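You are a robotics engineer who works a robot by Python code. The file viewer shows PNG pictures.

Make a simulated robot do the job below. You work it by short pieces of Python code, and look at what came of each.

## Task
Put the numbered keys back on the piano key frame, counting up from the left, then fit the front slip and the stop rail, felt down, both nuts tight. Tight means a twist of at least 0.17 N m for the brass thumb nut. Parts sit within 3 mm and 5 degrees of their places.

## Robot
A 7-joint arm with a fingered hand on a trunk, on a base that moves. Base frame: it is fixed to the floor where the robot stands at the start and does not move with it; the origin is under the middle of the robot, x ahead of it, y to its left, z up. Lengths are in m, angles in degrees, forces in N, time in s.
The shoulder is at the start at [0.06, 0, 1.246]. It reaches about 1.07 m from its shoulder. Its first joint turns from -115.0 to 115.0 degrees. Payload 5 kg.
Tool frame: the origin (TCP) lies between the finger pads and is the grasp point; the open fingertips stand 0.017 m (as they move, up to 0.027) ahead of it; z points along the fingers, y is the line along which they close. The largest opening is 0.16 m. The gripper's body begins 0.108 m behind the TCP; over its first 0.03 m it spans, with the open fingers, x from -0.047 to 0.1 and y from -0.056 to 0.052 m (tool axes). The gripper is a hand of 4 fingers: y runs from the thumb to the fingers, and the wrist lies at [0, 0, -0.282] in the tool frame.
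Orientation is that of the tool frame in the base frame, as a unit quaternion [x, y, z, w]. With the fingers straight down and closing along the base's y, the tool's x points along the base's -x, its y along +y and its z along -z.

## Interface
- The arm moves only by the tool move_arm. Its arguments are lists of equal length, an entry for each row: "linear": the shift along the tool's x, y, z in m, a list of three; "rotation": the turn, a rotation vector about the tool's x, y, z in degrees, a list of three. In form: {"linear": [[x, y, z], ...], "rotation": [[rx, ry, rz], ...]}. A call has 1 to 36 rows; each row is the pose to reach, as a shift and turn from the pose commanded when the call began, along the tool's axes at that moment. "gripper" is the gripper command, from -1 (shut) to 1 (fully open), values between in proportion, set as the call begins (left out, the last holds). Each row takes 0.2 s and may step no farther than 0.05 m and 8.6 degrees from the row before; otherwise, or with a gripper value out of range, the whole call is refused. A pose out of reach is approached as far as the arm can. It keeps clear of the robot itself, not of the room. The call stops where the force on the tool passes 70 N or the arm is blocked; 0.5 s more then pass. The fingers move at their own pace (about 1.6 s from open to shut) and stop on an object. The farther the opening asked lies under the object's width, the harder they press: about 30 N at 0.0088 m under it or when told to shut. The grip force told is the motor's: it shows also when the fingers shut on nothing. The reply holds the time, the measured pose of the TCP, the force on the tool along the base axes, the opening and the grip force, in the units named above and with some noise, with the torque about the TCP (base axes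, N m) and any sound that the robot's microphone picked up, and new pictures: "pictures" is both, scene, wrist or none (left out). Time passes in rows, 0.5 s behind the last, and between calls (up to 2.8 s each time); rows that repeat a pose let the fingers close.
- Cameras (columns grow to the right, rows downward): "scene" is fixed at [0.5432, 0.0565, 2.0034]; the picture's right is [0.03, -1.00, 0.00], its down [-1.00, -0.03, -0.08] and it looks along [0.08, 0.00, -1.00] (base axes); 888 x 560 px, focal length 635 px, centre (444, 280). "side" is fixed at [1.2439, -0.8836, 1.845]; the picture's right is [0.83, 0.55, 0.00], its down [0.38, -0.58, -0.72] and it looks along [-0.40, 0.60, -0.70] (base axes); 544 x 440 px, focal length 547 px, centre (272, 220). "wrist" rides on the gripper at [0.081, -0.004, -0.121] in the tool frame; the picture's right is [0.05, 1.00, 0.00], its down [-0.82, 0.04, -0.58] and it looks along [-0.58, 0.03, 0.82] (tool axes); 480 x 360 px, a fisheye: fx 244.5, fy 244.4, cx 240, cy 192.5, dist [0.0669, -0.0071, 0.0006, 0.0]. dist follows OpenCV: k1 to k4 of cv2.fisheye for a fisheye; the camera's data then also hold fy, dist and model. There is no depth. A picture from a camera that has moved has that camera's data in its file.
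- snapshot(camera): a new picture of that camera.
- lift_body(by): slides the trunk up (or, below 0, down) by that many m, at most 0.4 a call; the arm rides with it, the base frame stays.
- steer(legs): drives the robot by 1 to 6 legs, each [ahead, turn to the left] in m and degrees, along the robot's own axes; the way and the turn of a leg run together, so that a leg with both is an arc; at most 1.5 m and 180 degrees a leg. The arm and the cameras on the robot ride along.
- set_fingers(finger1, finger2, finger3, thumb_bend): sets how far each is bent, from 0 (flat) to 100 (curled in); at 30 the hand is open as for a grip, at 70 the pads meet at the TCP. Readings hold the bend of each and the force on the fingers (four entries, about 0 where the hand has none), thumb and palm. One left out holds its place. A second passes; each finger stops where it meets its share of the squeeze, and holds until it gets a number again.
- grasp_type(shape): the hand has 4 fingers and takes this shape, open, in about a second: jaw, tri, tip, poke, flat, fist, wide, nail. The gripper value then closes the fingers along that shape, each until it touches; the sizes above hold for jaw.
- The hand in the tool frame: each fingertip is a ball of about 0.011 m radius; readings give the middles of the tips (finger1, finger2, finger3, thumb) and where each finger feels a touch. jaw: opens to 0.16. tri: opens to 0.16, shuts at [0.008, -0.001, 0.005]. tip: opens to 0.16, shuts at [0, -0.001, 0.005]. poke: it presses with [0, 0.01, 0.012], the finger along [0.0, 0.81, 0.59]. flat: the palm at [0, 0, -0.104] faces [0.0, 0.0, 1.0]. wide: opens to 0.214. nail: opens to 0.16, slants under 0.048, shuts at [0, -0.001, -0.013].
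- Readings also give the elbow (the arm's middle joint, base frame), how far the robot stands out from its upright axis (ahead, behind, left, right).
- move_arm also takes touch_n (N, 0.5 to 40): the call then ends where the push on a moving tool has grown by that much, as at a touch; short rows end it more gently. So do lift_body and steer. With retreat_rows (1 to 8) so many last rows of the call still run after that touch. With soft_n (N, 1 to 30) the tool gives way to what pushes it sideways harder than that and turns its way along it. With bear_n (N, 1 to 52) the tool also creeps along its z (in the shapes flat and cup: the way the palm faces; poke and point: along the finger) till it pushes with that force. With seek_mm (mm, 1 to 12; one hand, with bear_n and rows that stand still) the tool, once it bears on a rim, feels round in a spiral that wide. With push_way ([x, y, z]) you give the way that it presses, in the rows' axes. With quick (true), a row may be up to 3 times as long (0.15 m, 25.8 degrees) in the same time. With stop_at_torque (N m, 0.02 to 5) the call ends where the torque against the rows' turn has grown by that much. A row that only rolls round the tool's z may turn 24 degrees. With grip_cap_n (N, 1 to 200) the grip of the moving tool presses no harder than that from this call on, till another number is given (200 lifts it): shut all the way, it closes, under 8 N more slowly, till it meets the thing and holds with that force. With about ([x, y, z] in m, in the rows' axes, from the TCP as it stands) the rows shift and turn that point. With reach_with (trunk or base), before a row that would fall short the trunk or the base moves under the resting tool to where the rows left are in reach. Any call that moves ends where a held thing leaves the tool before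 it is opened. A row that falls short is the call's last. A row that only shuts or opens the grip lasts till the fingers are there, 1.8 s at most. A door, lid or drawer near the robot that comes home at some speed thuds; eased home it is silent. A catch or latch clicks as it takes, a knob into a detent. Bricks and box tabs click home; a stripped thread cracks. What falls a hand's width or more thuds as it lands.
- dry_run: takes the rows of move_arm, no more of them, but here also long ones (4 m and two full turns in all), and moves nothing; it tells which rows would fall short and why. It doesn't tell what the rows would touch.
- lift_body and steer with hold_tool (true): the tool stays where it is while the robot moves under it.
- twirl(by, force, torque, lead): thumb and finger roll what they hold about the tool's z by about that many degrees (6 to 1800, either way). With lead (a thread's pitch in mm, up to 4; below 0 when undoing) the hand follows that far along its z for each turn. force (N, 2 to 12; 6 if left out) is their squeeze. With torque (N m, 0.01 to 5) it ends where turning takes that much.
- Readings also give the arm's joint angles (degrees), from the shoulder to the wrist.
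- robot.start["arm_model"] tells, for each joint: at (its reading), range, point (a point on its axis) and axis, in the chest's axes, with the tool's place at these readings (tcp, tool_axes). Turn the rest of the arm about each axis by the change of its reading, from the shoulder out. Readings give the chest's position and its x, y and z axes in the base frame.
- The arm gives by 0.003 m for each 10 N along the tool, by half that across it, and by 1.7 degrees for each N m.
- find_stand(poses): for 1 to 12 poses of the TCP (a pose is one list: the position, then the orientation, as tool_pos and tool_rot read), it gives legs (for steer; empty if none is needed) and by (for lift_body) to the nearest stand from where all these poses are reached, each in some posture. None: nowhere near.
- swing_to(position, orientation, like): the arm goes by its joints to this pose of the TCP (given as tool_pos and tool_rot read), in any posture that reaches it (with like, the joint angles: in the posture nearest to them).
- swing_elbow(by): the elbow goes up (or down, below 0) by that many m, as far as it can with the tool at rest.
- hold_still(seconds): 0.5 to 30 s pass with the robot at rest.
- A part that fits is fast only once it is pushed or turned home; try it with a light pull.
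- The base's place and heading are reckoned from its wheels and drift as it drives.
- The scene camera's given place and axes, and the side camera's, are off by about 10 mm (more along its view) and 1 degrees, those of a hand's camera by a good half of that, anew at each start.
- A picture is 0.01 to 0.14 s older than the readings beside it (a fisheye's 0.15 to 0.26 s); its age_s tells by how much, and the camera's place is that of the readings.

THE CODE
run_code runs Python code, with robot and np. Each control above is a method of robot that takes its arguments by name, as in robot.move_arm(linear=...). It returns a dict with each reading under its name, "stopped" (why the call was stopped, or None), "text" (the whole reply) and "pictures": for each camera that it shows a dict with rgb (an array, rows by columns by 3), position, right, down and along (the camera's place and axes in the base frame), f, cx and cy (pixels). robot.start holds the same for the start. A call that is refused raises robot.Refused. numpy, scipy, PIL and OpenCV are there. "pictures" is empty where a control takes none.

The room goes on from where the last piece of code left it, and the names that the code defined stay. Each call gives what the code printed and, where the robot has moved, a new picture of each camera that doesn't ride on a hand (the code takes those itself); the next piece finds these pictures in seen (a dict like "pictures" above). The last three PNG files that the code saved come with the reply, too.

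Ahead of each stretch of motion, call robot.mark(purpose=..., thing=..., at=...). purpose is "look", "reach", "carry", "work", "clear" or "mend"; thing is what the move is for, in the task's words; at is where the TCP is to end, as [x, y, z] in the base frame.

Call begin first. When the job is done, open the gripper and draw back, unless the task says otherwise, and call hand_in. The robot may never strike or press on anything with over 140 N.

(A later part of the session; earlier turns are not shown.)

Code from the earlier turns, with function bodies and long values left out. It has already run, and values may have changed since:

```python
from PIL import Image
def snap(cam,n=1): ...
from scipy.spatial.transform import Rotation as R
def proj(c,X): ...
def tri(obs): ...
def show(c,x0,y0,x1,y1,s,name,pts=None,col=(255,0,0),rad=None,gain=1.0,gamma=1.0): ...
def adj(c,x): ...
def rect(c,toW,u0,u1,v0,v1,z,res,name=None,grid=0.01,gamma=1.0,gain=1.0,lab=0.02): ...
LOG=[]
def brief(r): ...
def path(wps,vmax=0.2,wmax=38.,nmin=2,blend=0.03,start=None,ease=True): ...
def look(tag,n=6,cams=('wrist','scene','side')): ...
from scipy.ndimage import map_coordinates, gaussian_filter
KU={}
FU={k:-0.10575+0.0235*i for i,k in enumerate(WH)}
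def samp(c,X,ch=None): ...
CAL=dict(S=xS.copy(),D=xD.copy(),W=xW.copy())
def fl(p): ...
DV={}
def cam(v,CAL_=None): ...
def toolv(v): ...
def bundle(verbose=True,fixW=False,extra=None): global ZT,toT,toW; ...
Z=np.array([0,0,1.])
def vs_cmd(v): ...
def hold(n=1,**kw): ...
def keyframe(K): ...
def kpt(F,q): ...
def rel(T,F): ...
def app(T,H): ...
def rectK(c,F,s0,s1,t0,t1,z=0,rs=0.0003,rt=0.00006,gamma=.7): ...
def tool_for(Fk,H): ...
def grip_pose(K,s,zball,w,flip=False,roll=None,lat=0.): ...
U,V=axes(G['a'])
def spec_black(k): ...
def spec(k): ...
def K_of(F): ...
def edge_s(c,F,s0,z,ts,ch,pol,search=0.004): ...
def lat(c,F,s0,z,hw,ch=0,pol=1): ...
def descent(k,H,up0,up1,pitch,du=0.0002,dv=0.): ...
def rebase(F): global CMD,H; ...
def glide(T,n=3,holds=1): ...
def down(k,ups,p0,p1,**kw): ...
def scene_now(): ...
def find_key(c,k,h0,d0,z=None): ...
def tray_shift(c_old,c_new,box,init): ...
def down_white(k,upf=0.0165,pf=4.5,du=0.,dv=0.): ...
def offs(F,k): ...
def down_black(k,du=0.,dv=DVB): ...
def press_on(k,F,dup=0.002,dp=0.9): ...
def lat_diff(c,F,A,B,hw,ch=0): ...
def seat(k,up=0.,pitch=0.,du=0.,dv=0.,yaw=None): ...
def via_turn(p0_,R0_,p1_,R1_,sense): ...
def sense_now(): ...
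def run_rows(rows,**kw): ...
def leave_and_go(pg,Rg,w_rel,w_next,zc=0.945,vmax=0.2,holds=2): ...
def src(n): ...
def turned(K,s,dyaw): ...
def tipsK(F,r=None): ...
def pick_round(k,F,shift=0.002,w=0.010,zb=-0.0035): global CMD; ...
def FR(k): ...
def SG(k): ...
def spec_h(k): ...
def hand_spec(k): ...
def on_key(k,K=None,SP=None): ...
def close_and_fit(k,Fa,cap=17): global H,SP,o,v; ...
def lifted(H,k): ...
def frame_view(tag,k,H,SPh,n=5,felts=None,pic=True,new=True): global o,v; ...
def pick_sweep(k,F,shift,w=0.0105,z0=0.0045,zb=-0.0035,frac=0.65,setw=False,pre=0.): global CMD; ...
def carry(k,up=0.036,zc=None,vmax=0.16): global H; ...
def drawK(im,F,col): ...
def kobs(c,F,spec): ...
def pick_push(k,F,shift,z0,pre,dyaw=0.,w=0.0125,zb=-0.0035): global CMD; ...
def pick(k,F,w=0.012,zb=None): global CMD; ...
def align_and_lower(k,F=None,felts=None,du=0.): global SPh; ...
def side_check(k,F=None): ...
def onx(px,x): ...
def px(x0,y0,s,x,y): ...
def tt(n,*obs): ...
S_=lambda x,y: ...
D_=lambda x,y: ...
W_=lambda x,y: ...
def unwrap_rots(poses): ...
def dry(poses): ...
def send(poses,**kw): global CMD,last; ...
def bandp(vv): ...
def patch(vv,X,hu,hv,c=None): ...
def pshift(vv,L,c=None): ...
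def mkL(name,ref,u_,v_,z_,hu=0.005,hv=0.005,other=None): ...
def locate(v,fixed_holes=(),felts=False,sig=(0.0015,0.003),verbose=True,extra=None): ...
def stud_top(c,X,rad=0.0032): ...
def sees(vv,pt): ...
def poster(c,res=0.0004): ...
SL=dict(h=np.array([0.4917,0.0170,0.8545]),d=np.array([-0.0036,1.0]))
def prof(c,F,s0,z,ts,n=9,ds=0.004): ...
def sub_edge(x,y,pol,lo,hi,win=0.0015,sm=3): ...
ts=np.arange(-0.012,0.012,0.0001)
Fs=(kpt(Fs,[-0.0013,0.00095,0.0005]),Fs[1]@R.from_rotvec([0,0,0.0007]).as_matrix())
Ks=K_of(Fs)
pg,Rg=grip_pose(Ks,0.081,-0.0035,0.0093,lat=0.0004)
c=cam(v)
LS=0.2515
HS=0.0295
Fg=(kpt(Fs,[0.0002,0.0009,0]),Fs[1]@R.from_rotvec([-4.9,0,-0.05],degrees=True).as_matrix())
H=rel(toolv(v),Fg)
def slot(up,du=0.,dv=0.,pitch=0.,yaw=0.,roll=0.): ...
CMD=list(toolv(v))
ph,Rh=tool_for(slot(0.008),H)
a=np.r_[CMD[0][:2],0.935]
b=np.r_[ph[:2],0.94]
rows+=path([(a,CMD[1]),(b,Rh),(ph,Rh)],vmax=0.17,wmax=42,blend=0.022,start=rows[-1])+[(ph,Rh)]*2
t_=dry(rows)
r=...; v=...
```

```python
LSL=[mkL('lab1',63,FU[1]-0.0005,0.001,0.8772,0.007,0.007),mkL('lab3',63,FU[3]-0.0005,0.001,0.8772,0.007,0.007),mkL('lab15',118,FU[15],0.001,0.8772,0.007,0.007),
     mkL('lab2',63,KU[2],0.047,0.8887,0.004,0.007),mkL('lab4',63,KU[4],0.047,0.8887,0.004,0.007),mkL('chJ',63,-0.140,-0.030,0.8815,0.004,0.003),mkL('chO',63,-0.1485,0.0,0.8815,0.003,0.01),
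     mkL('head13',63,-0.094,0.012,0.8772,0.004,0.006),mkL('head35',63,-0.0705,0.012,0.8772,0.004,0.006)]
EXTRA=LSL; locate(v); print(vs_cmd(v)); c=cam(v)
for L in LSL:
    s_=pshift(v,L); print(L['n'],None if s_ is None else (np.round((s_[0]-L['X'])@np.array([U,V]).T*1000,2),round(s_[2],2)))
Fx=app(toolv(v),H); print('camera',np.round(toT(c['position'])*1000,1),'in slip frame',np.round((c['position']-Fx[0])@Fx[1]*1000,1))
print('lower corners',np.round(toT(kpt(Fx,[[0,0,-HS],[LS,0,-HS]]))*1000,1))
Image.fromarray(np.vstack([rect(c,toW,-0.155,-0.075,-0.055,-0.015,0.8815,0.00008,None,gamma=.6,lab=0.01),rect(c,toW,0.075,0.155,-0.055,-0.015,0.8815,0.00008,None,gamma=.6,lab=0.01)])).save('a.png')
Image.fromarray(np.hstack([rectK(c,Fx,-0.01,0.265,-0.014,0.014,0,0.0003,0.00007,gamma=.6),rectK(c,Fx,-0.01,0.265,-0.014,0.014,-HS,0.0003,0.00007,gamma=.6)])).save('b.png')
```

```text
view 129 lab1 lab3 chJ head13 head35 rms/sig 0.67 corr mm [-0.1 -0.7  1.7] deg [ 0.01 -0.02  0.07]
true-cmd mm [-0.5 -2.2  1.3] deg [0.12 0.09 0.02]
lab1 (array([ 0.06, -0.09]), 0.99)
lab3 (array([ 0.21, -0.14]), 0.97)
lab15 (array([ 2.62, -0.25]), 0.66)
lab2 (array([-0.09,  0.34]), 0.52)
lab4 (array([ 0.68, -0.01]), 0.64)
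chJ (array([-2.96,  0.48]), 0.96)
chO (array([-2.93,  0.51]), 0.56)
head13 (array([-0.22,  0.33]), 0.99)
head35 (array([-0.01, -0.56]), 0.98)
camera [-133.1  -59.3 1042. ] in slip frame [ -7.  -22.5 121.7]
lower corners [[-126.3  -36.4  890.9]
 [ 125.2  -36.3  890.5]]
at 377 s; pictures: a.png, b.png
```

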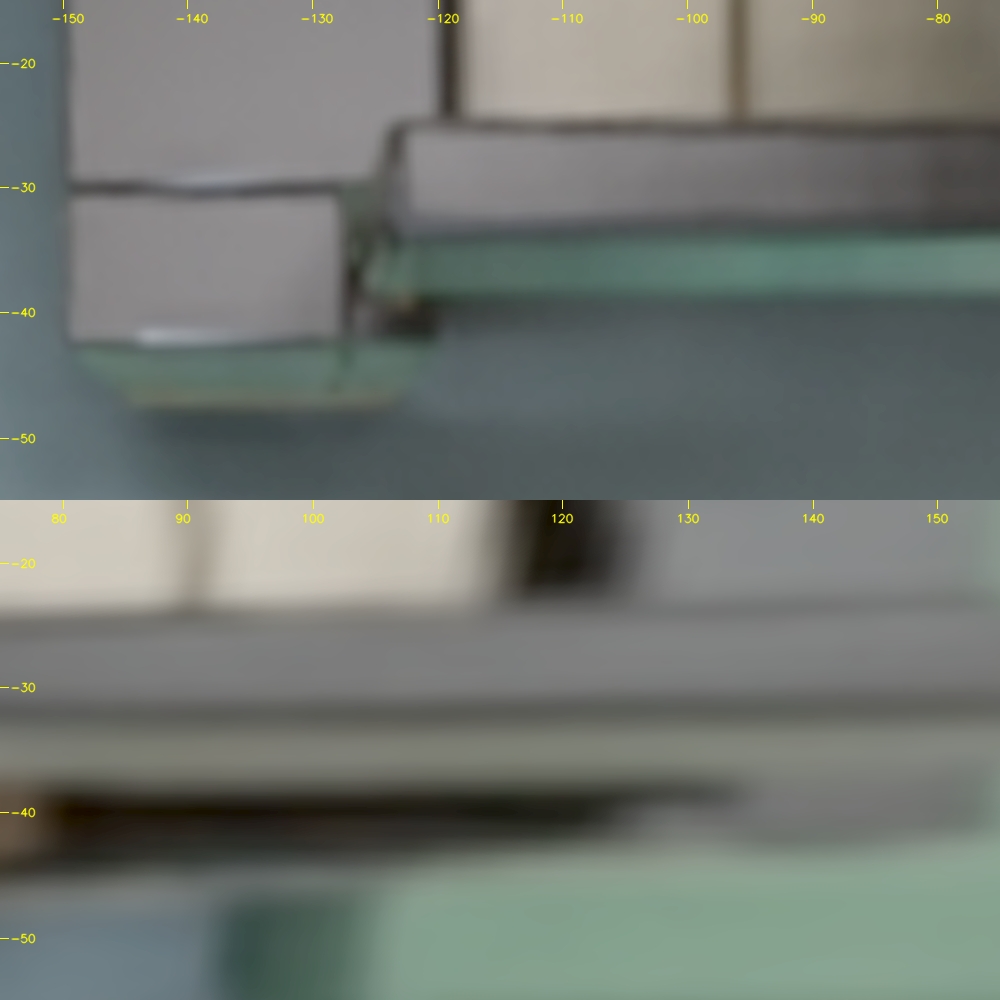

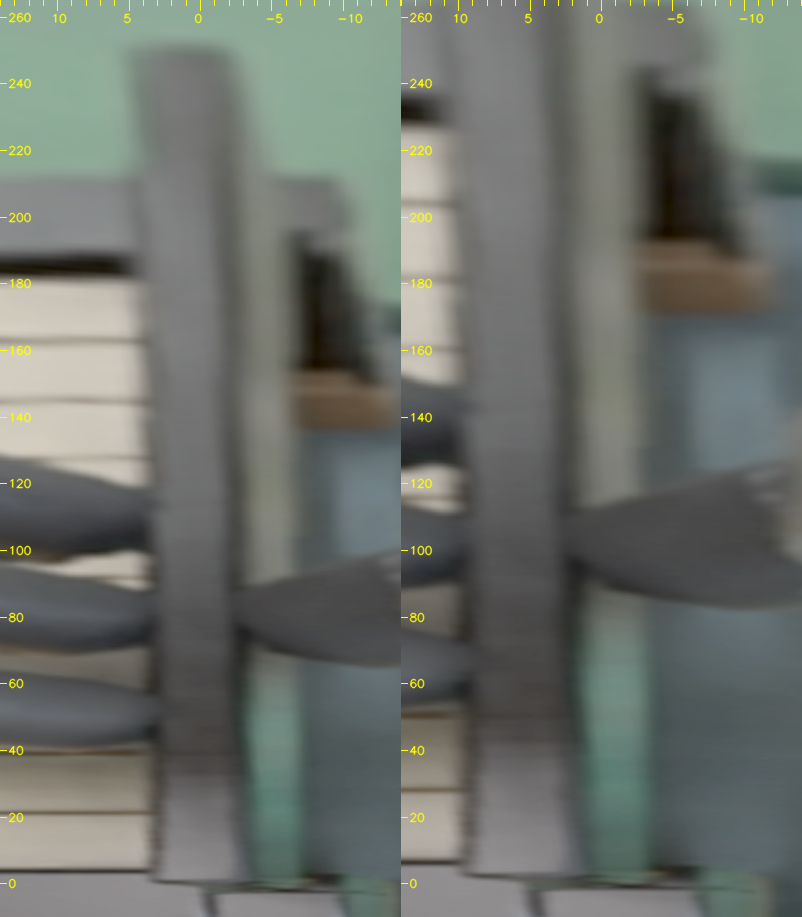

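```python
def vprof(c,u0,u1,z,vs):
    Q=np.array([[u_,v_,z] for u_ in np.linspace(u0,u1,15) for v_ in vs]); vv,ok=samp(c,toW(Q)); return vv.reshape(15,-1,3).mean(0)
def slip_off(Fx,pic=True):
    c=cam(v); vs=np.arange(-0.052,-0.022,0.0001); lo=toT(kpt(Fx,[[0.02,-0.0033,-HS],[0.225,-0.0033,-HS]]))
    lg=lambda P_,ch=1: np.log(P_[:,ch]+5)
    P_=vprof(c,-0.148,-0.131,0.8815,vs); i=(np.abs(vs+0.030)<0.002); y=gaussian_filter(P_[:,0],2); w=np.clip(np.median(y[i])-y-0.4*(np.median(y[i])-y[i].min()),0,None)*i; jl=(w*vs).sum()/w.sum()
    P_=vprof(c,0.134,0.144,0.8815,vs); fr_=sub_edge(vs,P_[:,1]-P_[:,0],-1,-0.046,-0.039,sm=5)[0]
    n_=sub_edge(vs,lg(vprof(c,-0.112,-0.092,lo[0,2],vs)),1,lo[0,1]-0.002,lo[0,1]+0.002)
    f_=sub_edge(vs,lg(vprof(c,0.088,0.108,lo[1,2],vs)),1,lo[1,1]-0.002,lo[1,1]+0.002,sm=5)
    print('left junction %.2f right cheek front %.2f; slip lower front edge near %.2f (%.2f) far %.2f (%.2f); model'%(jl*1000,fr_*1000,n_[0]*1000,n_[1],f_[0]*1000,f_[1]),np.round(lo*1000,1).tolist())
    if pic: Image.fromarray(np.vstack([rect(c,toW,-0.155,-0.075,-0.055,-0.015,0.8815,0.00008,None,gamma=.6,lab=0.01),rect(c,toW,0.075,0.155,-0.055,-0.015,0.8815,0.00008,None,gamma=.6,lab=0.01)])).save('a.png')
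    return n_[0]-(jl-0.00785),f_[0]-(fr_+0.00445)
EXTRA=[L for L in LSL if L['n'] in('lab1','lab3','head13','head35')]; locate(v)
Fx=app(toolv(v),H); dn,df=slip_off(Fx,False); print(dn*1000,df*1000)
Fx=(kpt(Fx,[0,0.0001,0]),Fx[1]@R.from_rotvec([0,0,0.22],degrees=True).as_matrix()); rebase(Fx)
print('lower corners',np.round(toT(kpt(Fx,[[0,0,-HS],[LS,0,-HS]]))*1000,1))
r=send(glide(tool_for(slot(0.0025,0.0,-0.00015),H),n=4,holds=2)); print(brief(r),r['joint angles'])
o=look('slip just over slots',n=6); v=len(LOG)-1; locate(v); print(vs_cmd(v))
Fx=app(toolv(v),H); dn,df=slip_off(Fx); print('off near, far',dn*1000,df*1000); print('lower corners',np.round(toT(kpt(Fx,[[0,0,-HS],[LS,0,-HS]]))*1000,1))
```

```text
view 129 lab1 lab3 head13 head35 rms/sig 0.44 corr mm [ 0.1 -0.1  0.7] deg [ 0.01 -0.02 -0.02]
left junction -29.86 right cheek front -43.67; slip lower front edge near -39.09 (0.30) far -39.25 (0.67); model [[-106.0, -39.2, 889.8], [99.0, -39.4, 889.5]]
-1.3793428473707416 -0.03285029363477021
lower corners [[-126.   -35.8  889.9]
 [ 125.5  -35.1  889.5]]
t=377.9 stop=None F=[-0.5, -0.3, -0.7] T=[0.03, 0.01, 0.0] w=0.0041 gf=16.5 ff=[5.0, 5.0, 4.9, 0.0, 14.9, 0.0] [3.5, 26.2, 8.0, 146.2, 63.5, -5.5, -56.1]
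view 130 lab1 lab3 head13 head35 rms/sig 0.52 corr mm [-0.4 -0.4  0.3] deg [-0.    0.   -0.01]
true-cmd mm [-0.5  0.7  1.1] deg [0.21 0.23 0.12]
left junction -29.77 right cheek front -43.74; slip lower front edge near -37.44 (0.33) far -37.67 (0.81); model [[-106.4, -37.0, 885.4], [98.6, -36.5, 884.5]]
off near, far 0.17602219234907207 1.619925829079591
lower corners [[-126.4  -33.7  885.5]
 [ 125.1  -33.2  884.4]]
at 378 s; pictures: scene, side, a.png
```

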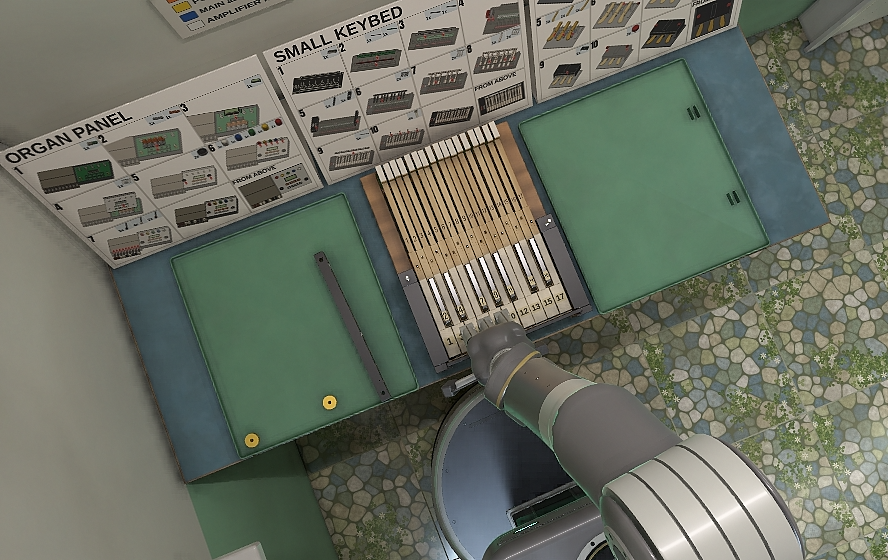

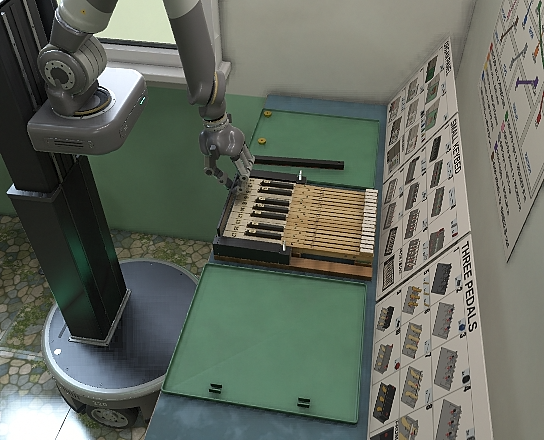

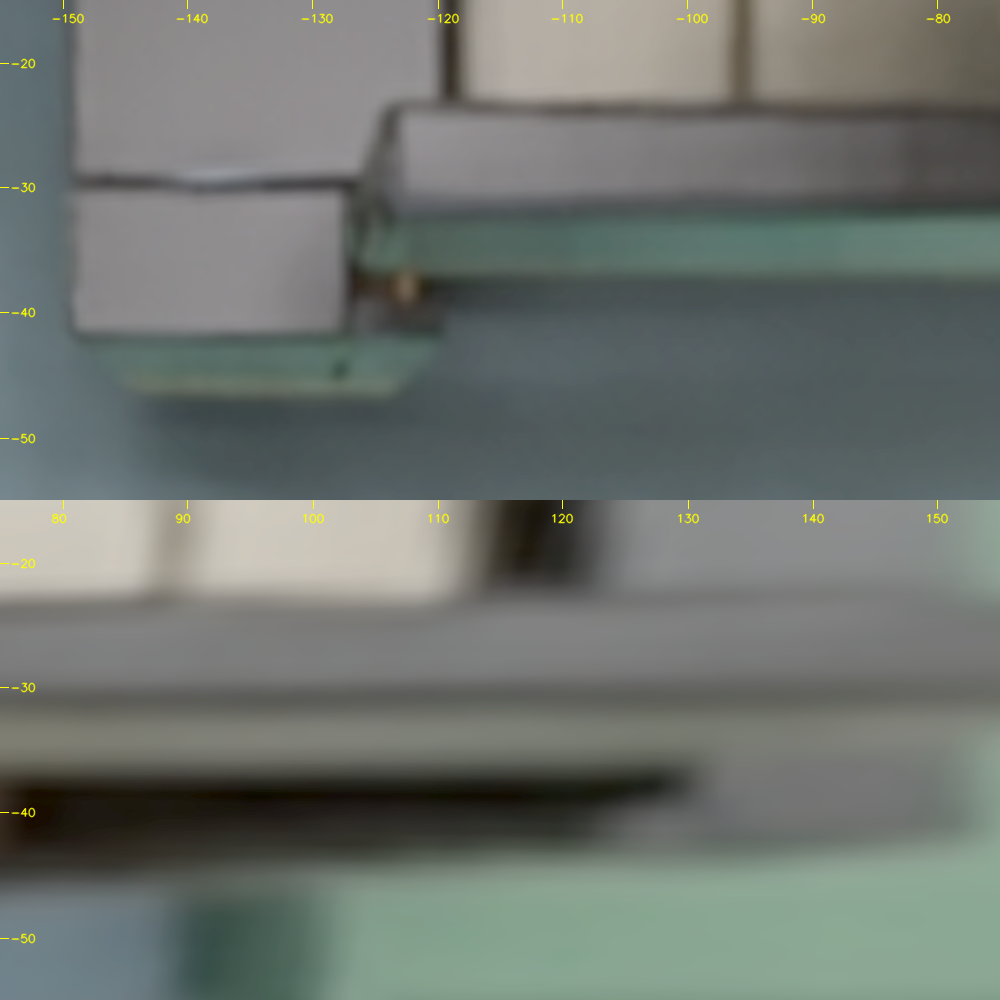

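```python
Fx=app(toolv(v),H); CMD=list(toolv(v))
def moved(F,du,dn,df,dz):
    Rz=R.from_rotvec(Z*(df-dn)/LS).as_matrix(); return F[0]+U*du+V*dn+Z*dz,Rz@F[1]
seq=[(0.6,-0.0002),(1,-0.0009),(1,-0.0019),(1,-0.003),(1,-0.0045),(1,-0.007),(1,-0.010),(1,-0.013),(1,-0.015),(1,-0.016)]
r=send([tool_for(moved(Fx,0.0005*a_,-0.0001*a_,-0.0013*a_,dz_),H) for a_,dz_ in seq],touch_n=2.5); print(brief(r),r['touch'])
o=look('slip down',n=6); v=len(LOG)-1; locate(v); print(vs_cmd(v))
Fx=app(toolv(v),H); print('lower corners',np.round(toT(kpt(Fx,[[0,0,-HS],[LS,0,-HS]]))*1000,1))
c=cam(v); Image.fromarray(np.vstack([rect(c,toW,-0.155,-0.075,-0.055,-0.015,0.8815,0.00008,None,gamma=.6,lab=0.01),rect(c,toW,0.075,0.155,-0.055,-0.015,0.8815,0.00008,None,gamma=.6,lab=0.01)])).save('a.png')
Image.fromarray(rectK(c,Fx,-0.01,0.265,-0.014,0.014,0,0.0003,0.00007,gamma=.6)).save('b.png')
```

```text
STOPPED stopped in row 4: the force on the tool changed by as much as was asked; the commanded pose now lies on the row's line, as far along as the tool got
t=379.3 stop=stopped in row 4: the force on the tool changed by as much as was asked; the commanded pose now lies on the row's line, as far along as the tool got F=[-0.5, 0.0, 0.8] T=[-0.02, 0.03, -0.01] w=0.0042 gf=17.6 ff=[5.2, 5.0, 5.1, 0.0, 15.2, 0.0] [[0.0305, 0.003, 0.0049], [0.0005, 0.0042, 0.0051], [-0.0297, 0.0039, 0.006], [0.0007, -0.0043, 0.0051]]
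view 131 lab1 lab3 head13 head35 rms/sig 0.40 corr mm [-0.5  0.1 -0.2] deg [0.   0.02 0.  ]
true-cmd mm [-0.6  0.1 -0.2] deg [0.   0.02 0.  ]
lower corners [[-125.3  -34.   882.9]
 [ 126.2  -35.3  884.2]]
at 379 s; pictures: scene, side, a.png, b.png
```

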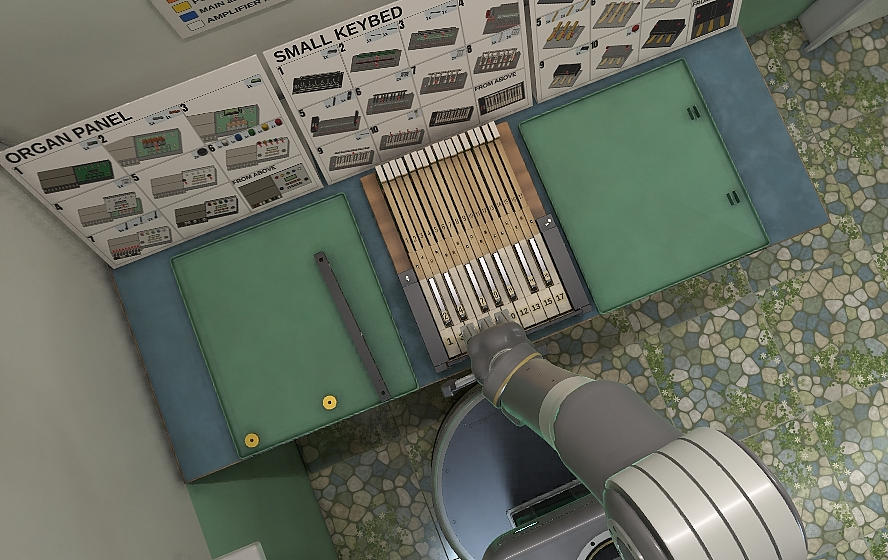

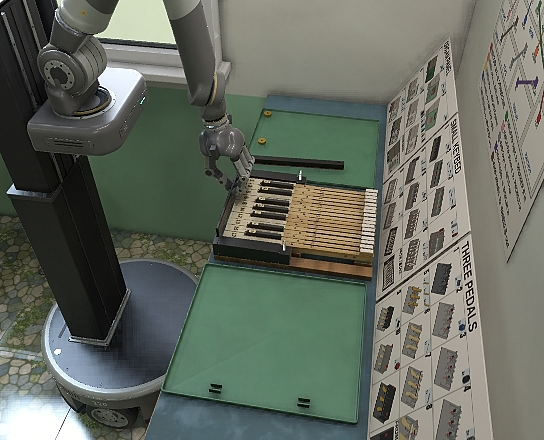

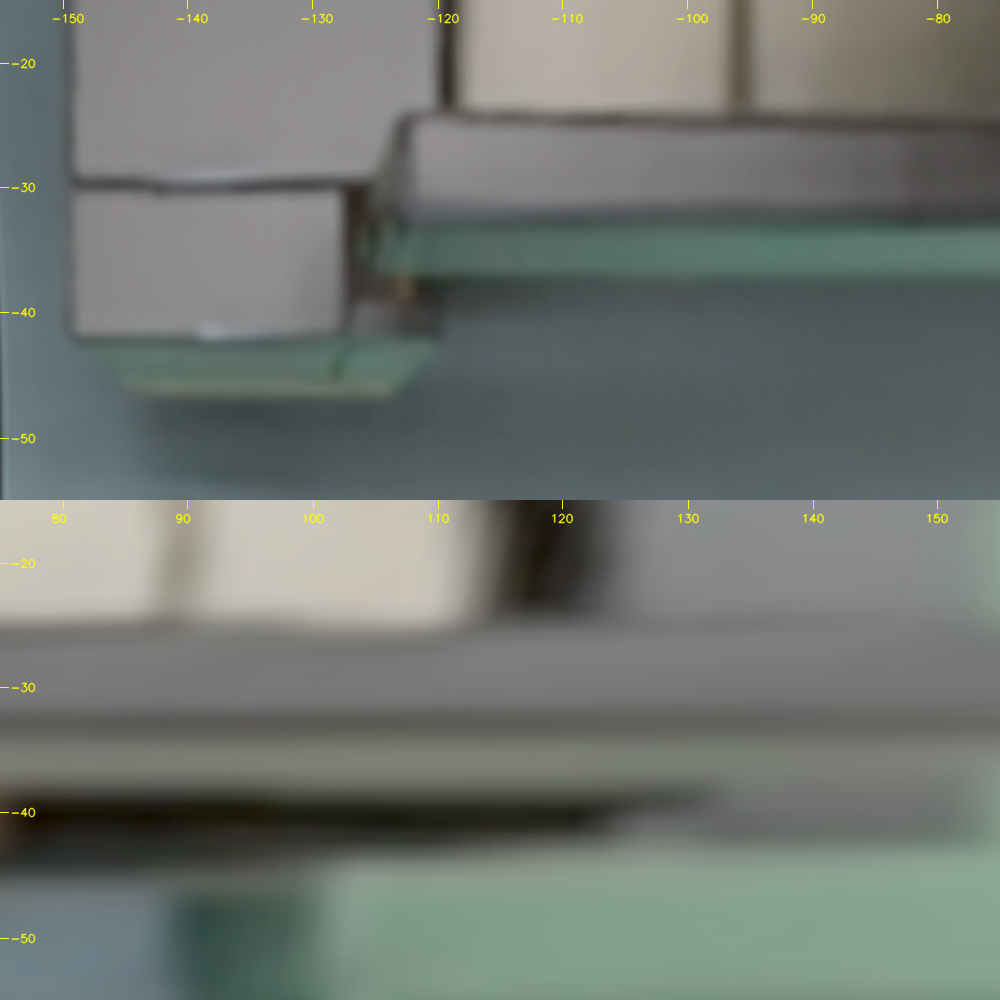

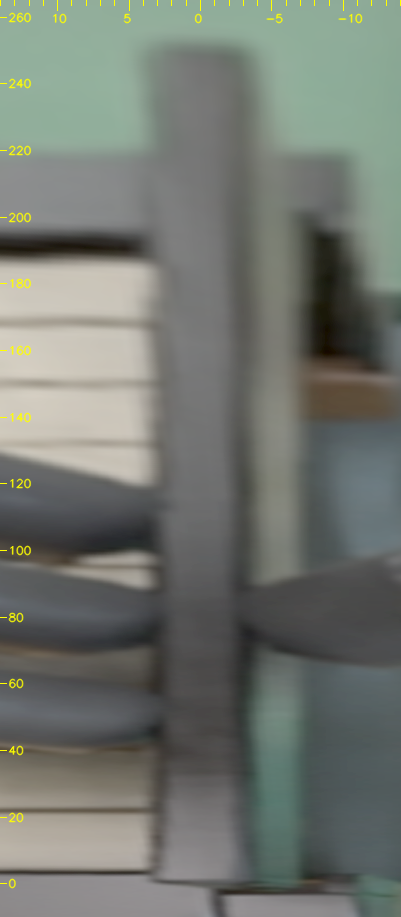

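```python
Fx=app(toolv(v),H); CMD=list(toolv(v))
robot.mark(purpose='mend',thing='front slip',at=fl(CMD[0]-Z*0.013))
seq=[(0.2,0.0007),(0.8,0.001),(1,0.0005),(1,-0.0004),(1,-0.0014),(1,-0.0028),(1,-0.005),(1,-0.008),(1,-0.011),(1,-0.013),(1,-0.0135)]
r=send([tool_for(moved(Fx,-0.0005*a_,-0.0009*a_,-0.0008*a_,dz_),H) for a_,dz_ in seq],touch_n=2.5); print(brief(r),r['touch'])
o=look('slip down',n=6); v=len(LOG)-1; locate(v); print(vs_cmd(v))
Fx=app(toolv(v),H); print('lower corners',np.round(toT(kpt(Fx,[[0,0,-HS],[LS,0,-HS]]))*1000,1))
c=cam(v); Image.fromarray(np.vstack([rect(c,toW,-0.155,-0.075,-0.055,-0.015,0.8815,0.00008,None,gamma=.6,lab=0.01),rect(c,toW,0.075,0.155,-0.055,-0.015,0.8815,0.00008,None,gamma=.6,lab=0.01)])).save('a.png')
Image.fromarray(rectK(c,Fx,-0.01,0.265,-0.014,0.014,0,0.0003,0.00007,gamma=.6)).save('b.png')
```

```text
t=382.0 stop=None F=[-0.6, 0.7, -0.8] T=[0.0, 0.04, -0.02] w=0.0042 gf=17.1 ff=[5.1, 5.0, 5.0, 0.1, 15.1, 0.1] [[0.0301, 0.003, 0.0048], [0.0001, 0.0044, 0.005], [-0.0295, 0.0035, 0.0054], [0.0, -0.0042, 0.0049]]
view 132 lab1 lab3 head13 rms/sig 0.43 corr mm [-0.2 -1.  -0.5] deg [-0.03  0.01 -0.02]
true-cmd mm [-0.5  0.4  1.1] deg [-0.13  0.    0.09]
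lower corners [[-126.3  -34.6  870.5]
 [ 125.2  -35.5  871.8]]
at 382 s; pictures: scene, side, a.png, b.png
```

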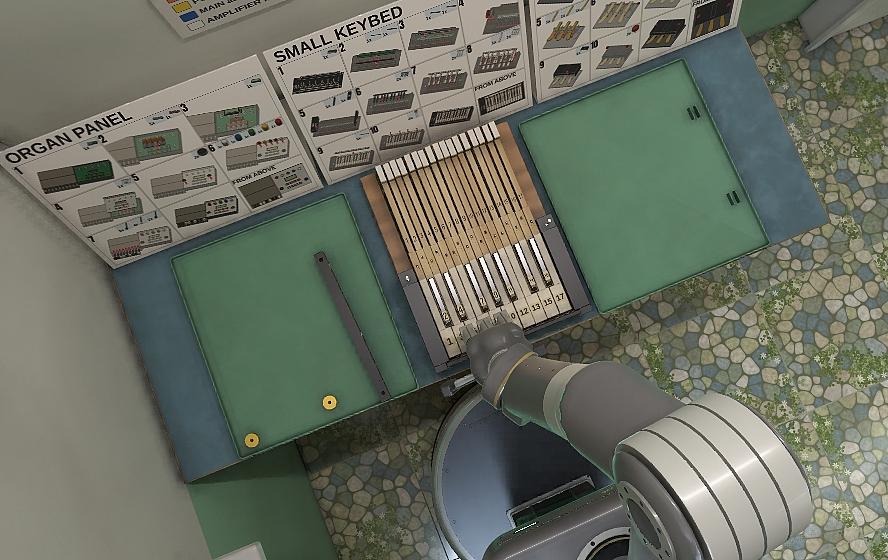

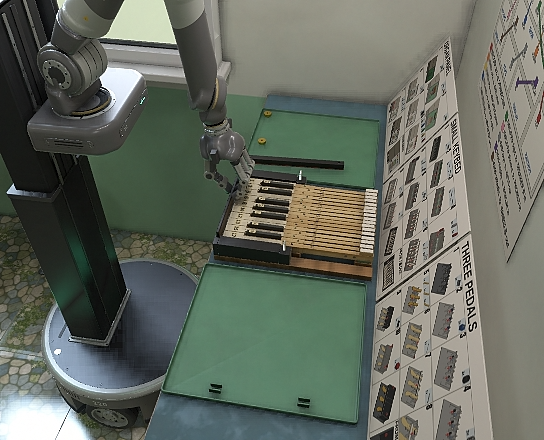

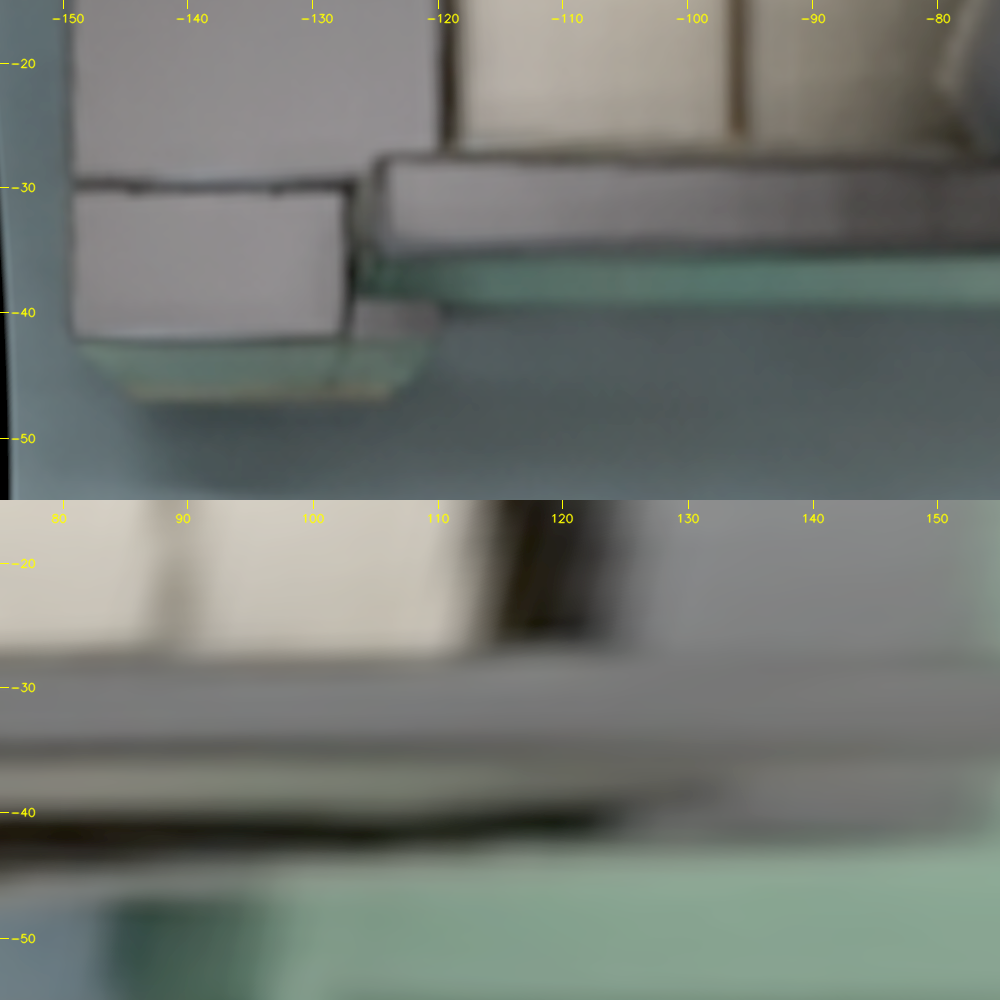

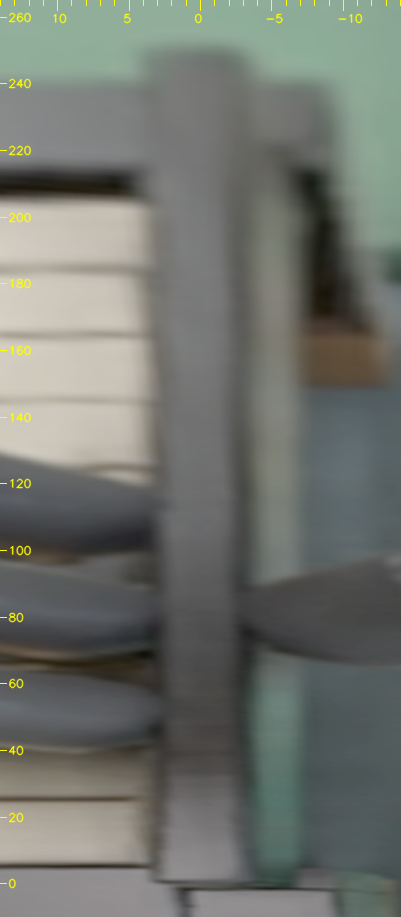

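```python
cS=adj(snap('scene',8),CAL['S']); cD=adj(snap('side',8),CAL['D'])
rect(cS,toW,-0.32,-0.18,-0.07,0.27,0.8415,0.00035,'a.png',gamma=.6)
Image.fromarray(np.hstack([show(cam(vv),x0,0,x0+140,360,3,None,gamma=.55) for vv,x0 in((115,40),(121,330),(66,90))])).save('b.png')
show(cD,235,140,355,185,9,'c.png',gamma=.55)
```

```text
at 382 s; pictures: a.png, b.png, c.png
```

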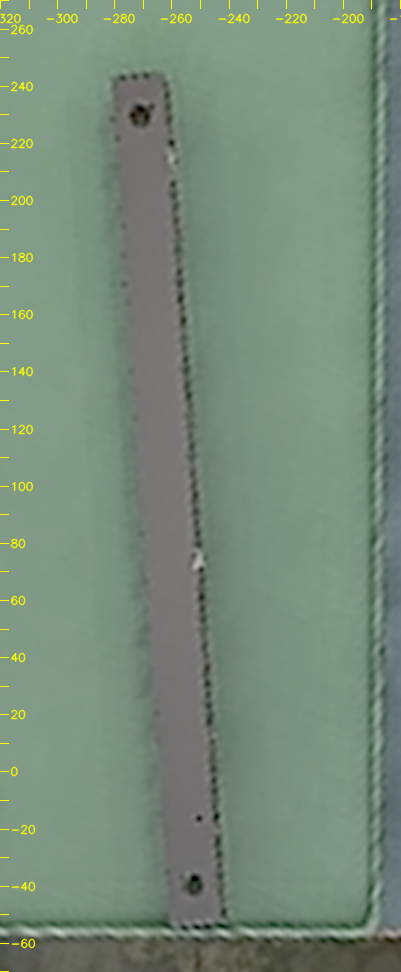

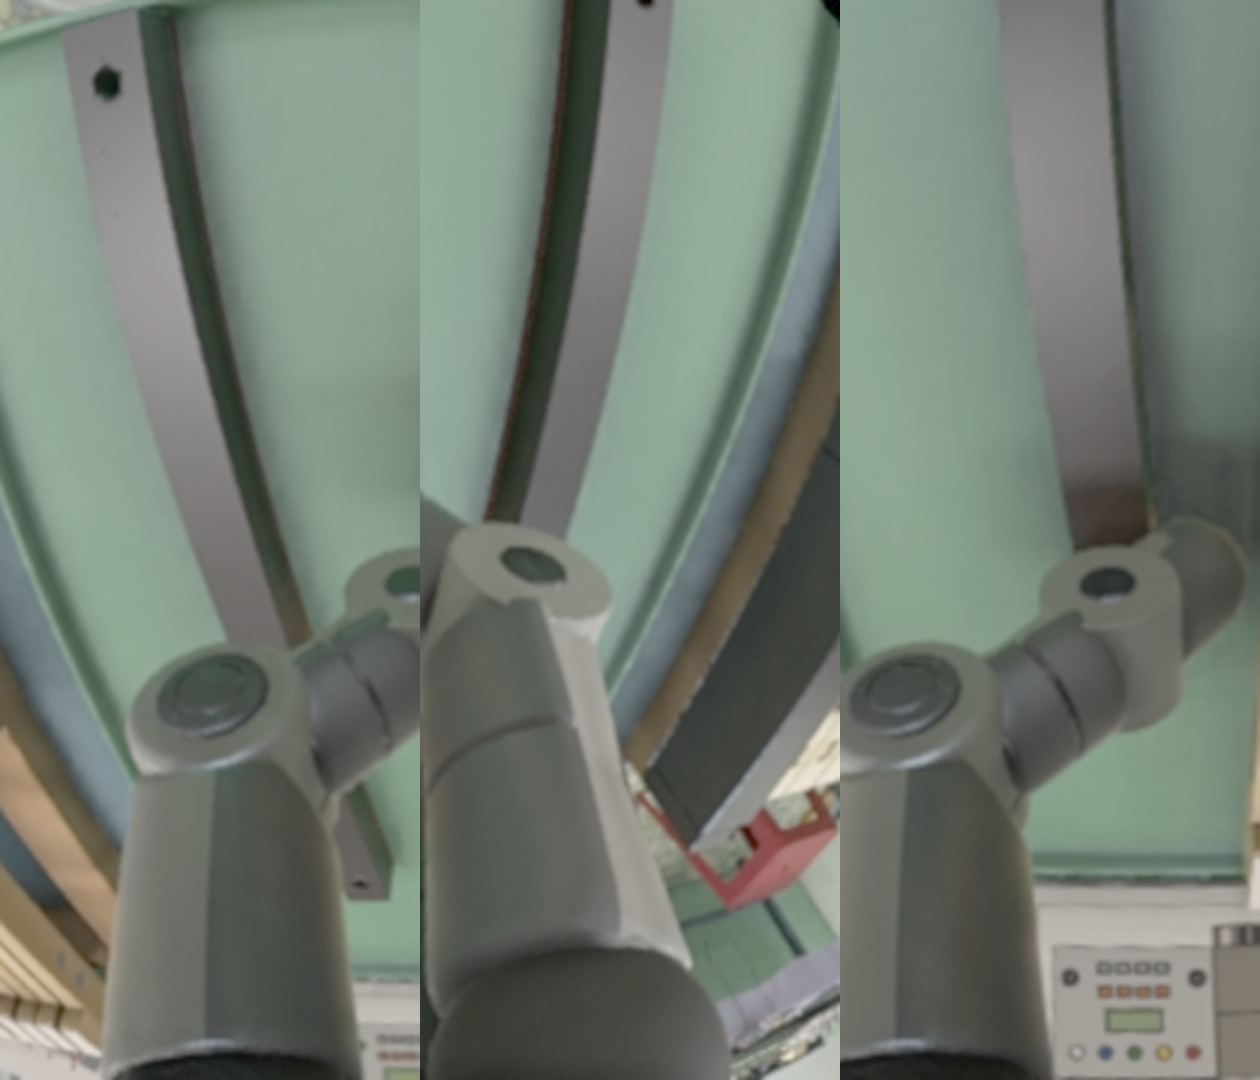

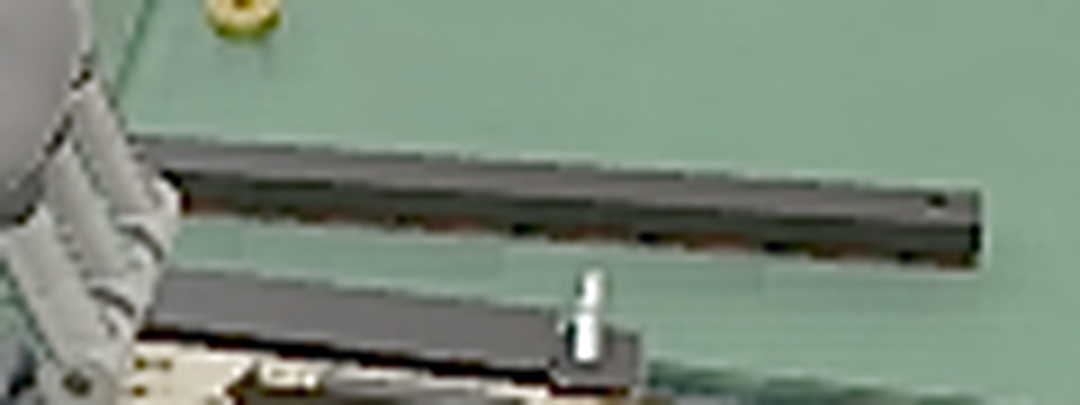

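```python
def dark_blob(c,X,rad=0.005,ch=0):
    X=np.array(X,float); a=np.arange(-0.008,0.00801,0.0002); A,B=np.meshgrid(a,a)
    for it in range(6):
        vv,ok=samp(c,X+A.reshape(-1,1)*U+B.reshape(-1,1)*V)
        if not ok.all(): return None
        I=vv[:,ch].reshape(A.shape); m=np.hypot(A,B)<rad; bg=np.percentile(I[np.abs(np.hypot(A,B)-rad)<0.0005],50); lo=I[m].min()
        w=np.clip(bg-I-0.25*(bg-lo),0,0.4*(bg-lo))*m; X=X+U*(w*A).sum()/w.sum()+V*(w*B).sum()/w.sum()
    return X
hf=dark_blob(cS,toW([-0.252,-0.040,0.8415]),0.006); hb=dark_blob(cS,toW([-0.2713,0.2295,0.8415]),0.006)
print(np.round(toT(hf)*1000,1),np.round(toT(hb)*1000,1),np.linalg.norm(hf-hb))
q=dark_blob(cam(115),hf,0.006); X,e=tri([(cS,proj(cS,hf)[0]),(cam(115),proj(cam(115),q)[0])]); print('front hole',np.round(toT(X)*1000,1),e)
X,e=tri([(cS,proj(cS,hb)[0]),(cD,px(235,140,9,937,202))]); print('back hole',np.round(toT(X)*1000,1),e)
d_=(toT(hb)-toT(hf))[:2]; RL=dict(h=toT(hf),d=d_/np.linalg.norm(d_))
CMD=list(toolv(v)); THING,NEXT='front slip','stop rail'
pg,Rg=grip_pose(RL,0.0873,0.020,0.024)
a=np.r_[CMD[0][:2],0.935]; b=np.r_[pg[:2],0.935]
t_=dry(path([(a,CMD[1]),(b,Rg),(pg,Rg)],vmax=0.2,wmax=42,blend=0.03)); print(t_)
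if t_.startswith('every row'):
    r=leave_and_go(pg,Rg,0.010,0.024,zc=0.935)
    print([ (k_,x) for k_,x in r.items() if 'sound' in k_ or 'heard' in k_])
    o=look('over rail',n=6); v=len(LOG)-1
    show(cam(v),120,0,360,360,3,'a.png',gamma=.6)
```

```text
[-252.1  -39.6  841.5] [-270.9  229.9  841.5] 0.27013655290715477
front hole [-252.   -39.4  842.9] [array([-0. , -0.1]), array([-0. , -0.2])]
back hole [-270.2  228.7  845.3] [array([0.1, 0.2]), array([ 0.2, -0. ])]
every row is in reach
fingertips at the last pose, as now bent (base frame): [[0.497, 0.199, 0.862], [0.523, 0.213, 0.862], [0.549, 0.227, 0.862], [0.535, 0.19, 0.862]]
released t=383.5 stop=None F=[-0.7, -0.5, -0.5] T=[0.03, 0.01, 0.02] w=0.0102 gf=0.0 ff=[0.1, 0.0, 0.0, 0.1, 0.0, 0.0]
arrived 18 t=387.6 stop=None F=[-0.5, -0.4, 0.3] T=[-0.01, -0.02, -0.04] w=0.0241 gf=0.0 ff=[0.0, 0.0, 0.0, 0.0, 0.0, 0.1] [-32.9, 44.4, -8.5, 114.0, 22.6, 25.5, -99.0]
[]
at 388 s; pictures: scene, side, a.png
```

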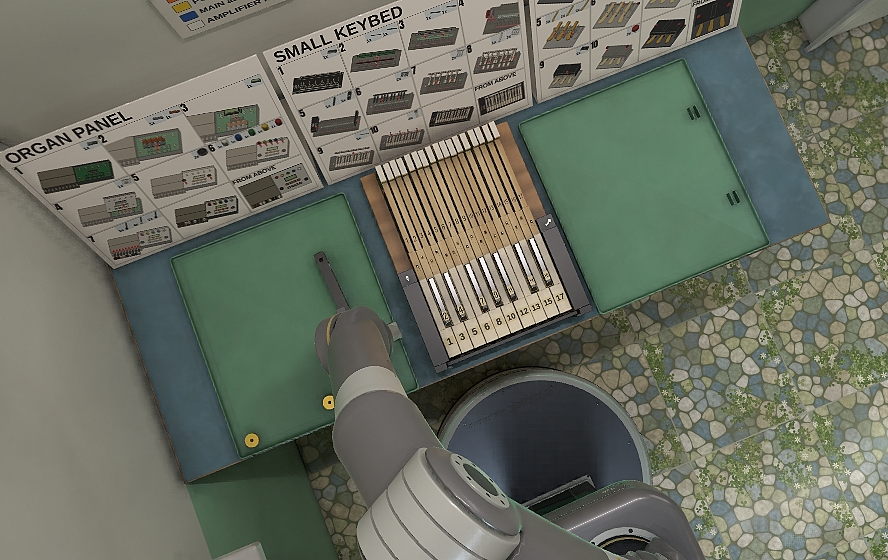

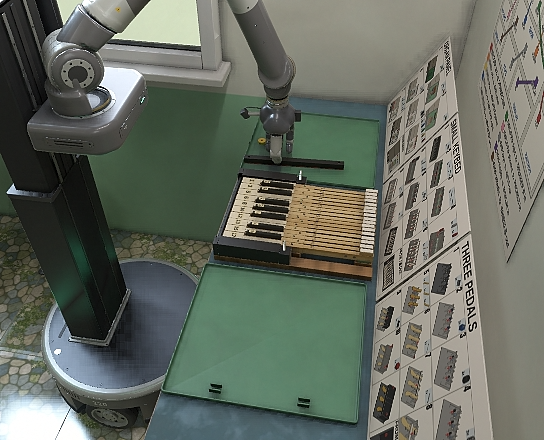

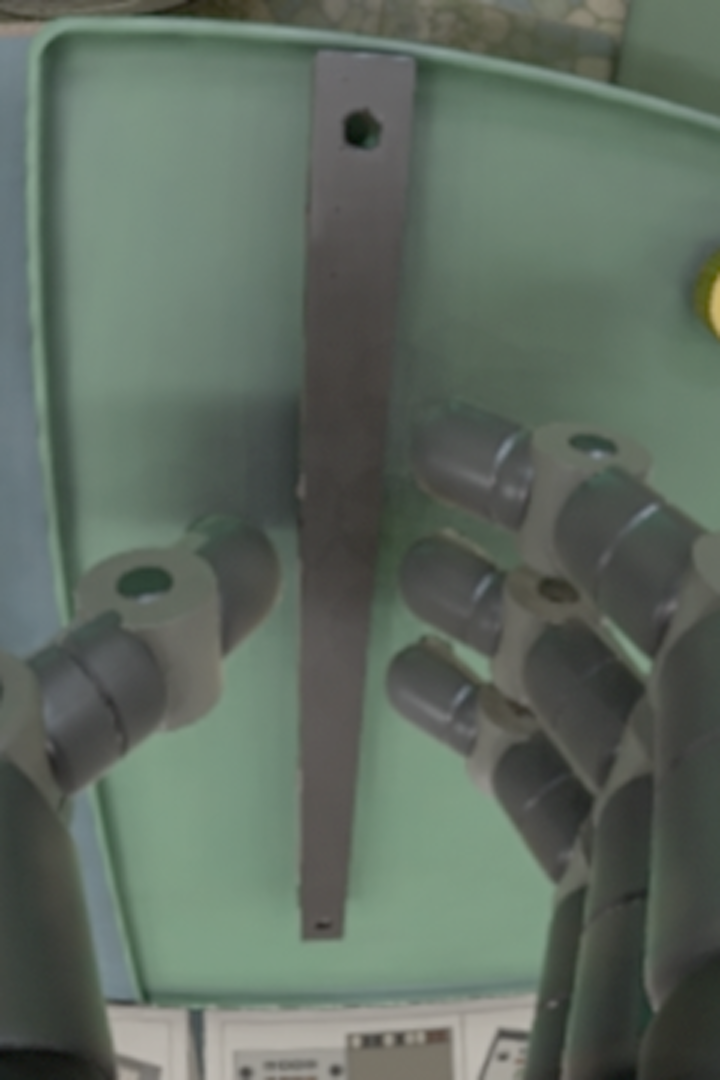

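```python
Fr=keyframe(RL); c=cam(v)
def blob_k(c,F,s0,ra,rb,ch=0):
    a=np.arange(-rb-0.002,rb+0.00201,0.0002); b=np.arange(-ra-0.002,ra+0.00201,0.0002); T_,S__=np.meshgrid(a,b); q=np.array([s0,0.,0.])
    for it in range(6):
        vv,ok=samp(c,kpt(F,q+np.c_[S__.ravel(),T_.ravel(),np.zeros(T_.size)]))
        if not ok.all(): return None
        I=vv[:,ch].reshape(T_.shape); rr=np.hypot(S__/ra,T_/rb); m=rr<1; bg=np.median(I[np.abs(rr-1)<0.1]); lo=I[m].min()
        w=np.clip(bg-I-0.3*(bg-lo),0,0.25*(bg-lo))*m; q=q+np.array([(w*S__).sum(),(w*T_).sum(),0])/w.sum()
    return q,2*np.sqrt(w.sum()/w.max()*0.0002**2/np.pi)
def rail_meas(c,F,ss=(0.012,0.025,0.04,0.16,0.19,0.22,0.25,0.275)):
    ts=np.arange(-0.016,0.016,0.0001)
    print('holes',[(np.round(x[0]*1000,2)[:2].tolist(),round(x[1]*1000,1)) for x in (blob_k(c,F,0,0.0055,0.0055),blob_k(c,F,0.2685,0.008,0.006))])
    for s0 in ss:
        y=prof(c,F,s0,0,ts)[:,1]; l_=sub_edge(ts,y,1,0.006,0.013)[0]; r_=sub_edge(ts,y,-1,-0.013,-0.006)[0]; print('  s %.0f: mid %.2f width %.2f'%(s0*1000,(l_+r_)*500,(l_-r_)*1000))
    sx=0.283+np.arange(-0.012,0.012,0.0001); vv,_=samp(c,kpt(F,np.array([[s_,t_,0] for t_ in(-.005,0,.005) for s_ in sx]))); print('far end',np.round(sub_edge(sx,vv[:,1].reshape(3,-1).mean(0),1,0.273,0.293,0.003)[0]*1000,1))
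print('camera',np.round((c['position']-Fr[0])@Fr[1]*1000,1)); rail_meas(c,Fr); print(tipsK(Fr))
XL=toW([-0.1343,0.132,0.9093]); ob=[]
for vv in range(1,70):
    if 'wrist' not in LOG[vv] or not sees(vv,[-0.1343,0.132,0.9093]) or vv not in DV: continue
    cp=toT(cam(vv)['position'])
    if abs(cp[1]-0.12)<0.02 and -0.12<cp[0]<0.02:
        q=stud_top(cam(vv),XL)
        if q is not None: print(vv,np.round(toT(q)*1000,2),np.round(cp*1000)); ob.append((cam(vv),proj(cam(vv),q)[0]))
rect(c,toW,-0.265,-0.24,-0.056,-0.026,0.8415,0.00005,'a.png',gamma=.6,lab=.01)
```

```text
camera [ -2.8 -13.  148.7]
holes [([0.16, 2.11], np.float32(7.5)), ([280.55, 1.44], np.float32(6.4))]
  s 12: mid 2.77 width 21.54
  s 25: mid 2.15 width 19.81
  s 40: mid 1.98 width 19.40
  s 160: mid 1.53 width 18.92
  s 190: mid 1.76 width 18.05
  s 220: mid 1.81 width 18.21
  s 250: mid 1.16 width 19.33
  s 275: mid 1.48 width 18.16
far end 292.9
[[57.1, 22.8, 21.3], [87.5, 22.9, 22.1], [116.6, 20.9, 21.4], [87.1, -24.6, 19.2]]
14 [-134.08  131.58  909.3 ] [-102.  123. 1028.]
15 [-133.94  131.9   909.3 ] [-101.  124. 1002.]
16 [-134.23  131.24  909.3 ] [-101.  123. 1001.]
32 [-132.97  131.3   909.3 ] [ -67.  121. 1035.]
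33 [-131.96  130.51  909.3 ] [ -67.  121. 1026.]
34 [-130.6   128.86  909.3 ] [ -68.  109. 1013.]
43 [-129.88  129.77  909.3 ] [ -38.  121. 1038.]
44 [-130.19  129.6   909.3 ] [ -36.  124. 1027.]
45 [-129.75  129.93  909.3 ] [ -37.  124. 1027.]
46 [-129.95  129.82  909.3 ] [ -38.  122. 1026.]
47 [-129.47  129.38  909.3 ] [ -39.  114. 1016.]
48 [-129.31  129.04  909.3 ] [ -39.  111. 1013.]
52 [-129.96  129.71  909.3 ] [ -25.  121. 1035.]
53 [-129.9   129.88  909.3 ] [ -25.  123. 1030.]
54 [-129.11  129.88  909.3 ] [ -26.  121. 1026.]
55 [-128.86  129.21  909.3 ] [ -25.  111. 1014.]
68 [-129.41  129.95  909.3 ] [   4.  121. 1034.]
69 [-129.13  130.08  909.3 ] [   2.  122. 1027.]
at 388 s; pictures: a.png
```

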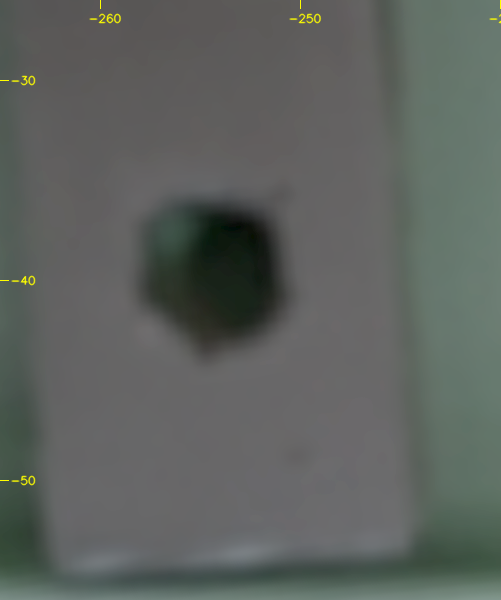

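```python
LH=0.2685; HR=0.0185
Fr2=(kpt(Fr,[0.0001,0.00165,0.0045]),Fr[1]@R.from_rotvec([0,0,-0.0024]).as_matrix()); rail_meas(c,Fr2,(0.025,0.04,0.16,0.22,0.275)); Kr=K_of(Fr2)
CMD=list(toolv(v)); pg,Rg=grip_pose(Kr,0.0873,-0.0035,0.024)
robot.mark(purpose='reach',thing='stop rail',at=fl(pg))
r=send(path([(pg+Z*0.014,Rg),(pg,Rg)],vmax=0.028,wmax=20,blend=0.003)+[(pg,Rg)],touch_n=3); print('down',brief(r),r.get('touch'))
if not r['stopped'] and max(r['finger forces'])<2:
    r=hold(2,gripper=-1,grip_cap_n=20); print('closed',brief(r),r.get('touch'))
o=look('closed on rail',n=6); v=len(LOG)-1; c=cam(v)
print('camera',np.round((c['position']-Fr2[0])@Fr2[1]*1000,1)); print(tipsK(Fr2)); rail_meas(c,Fr2,(0.025,0.04,0.16,0.22,0.275))
show(c,160,0,320,340,3,'a.png',gamma=.6)
```

```text
holes [([-0.03, 0.0], np.float32(7.2)), ([271.88, 0.01], np.float32(6.2))]
  s 25: mid 0.14 width 19.25
  s 40: mid 0.01 width 18.65
  s 160: mid -0.22 width 18.09
  s 220: mid 0.18 width 17.88
  s 275: mid 0.05 width 17.68
far end 284.7
down t=389.2 stop=None F=[0.0, -0.2, -0.2] T=[-0.04, -0.02, -0.01] w=0.0241 gf=0.0 ff=[0.1, 0.1, 0.1, 0.0, 0.0, 0.1] None
closed t=390.6 stop=None F=[0.3, -0.1, 0.3] T=[0.01, 0.02, -0.01] w=0.0158 gf=20.4 ff=[5.8, 5.7, 5.7, 0.0, 17.1, 0.0] [[0.0299, 0.0096, 0.0049], [0.0001, 0.0098, 0.005], [-0.0304, 0.0085, 0.0046], [0.0003, -0.0086, 0.004]]
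camera [ -1.3 -11.2 126.6]
[[57.4, 19.1, -2.1], [87.1, 19.1, -2.1], [117.0, 17.5, -2.6], [87.6, -16.9, -2.4]]
holes [([0.61, 3.37], np.float32(7.2)), ([273.13, -0.89], np.float32(6.5))]
  s 25: mid 2.74 width 19.84
  s 40: mid 2.45 width 18.68
  s 160: mid 0.83 width 18.09
  s 220: mid -0.14 width 18.66
  s 275: mid -0.93 width 17.79
far end 286.2
at 391 s; pictures: scene, side, a.png
```

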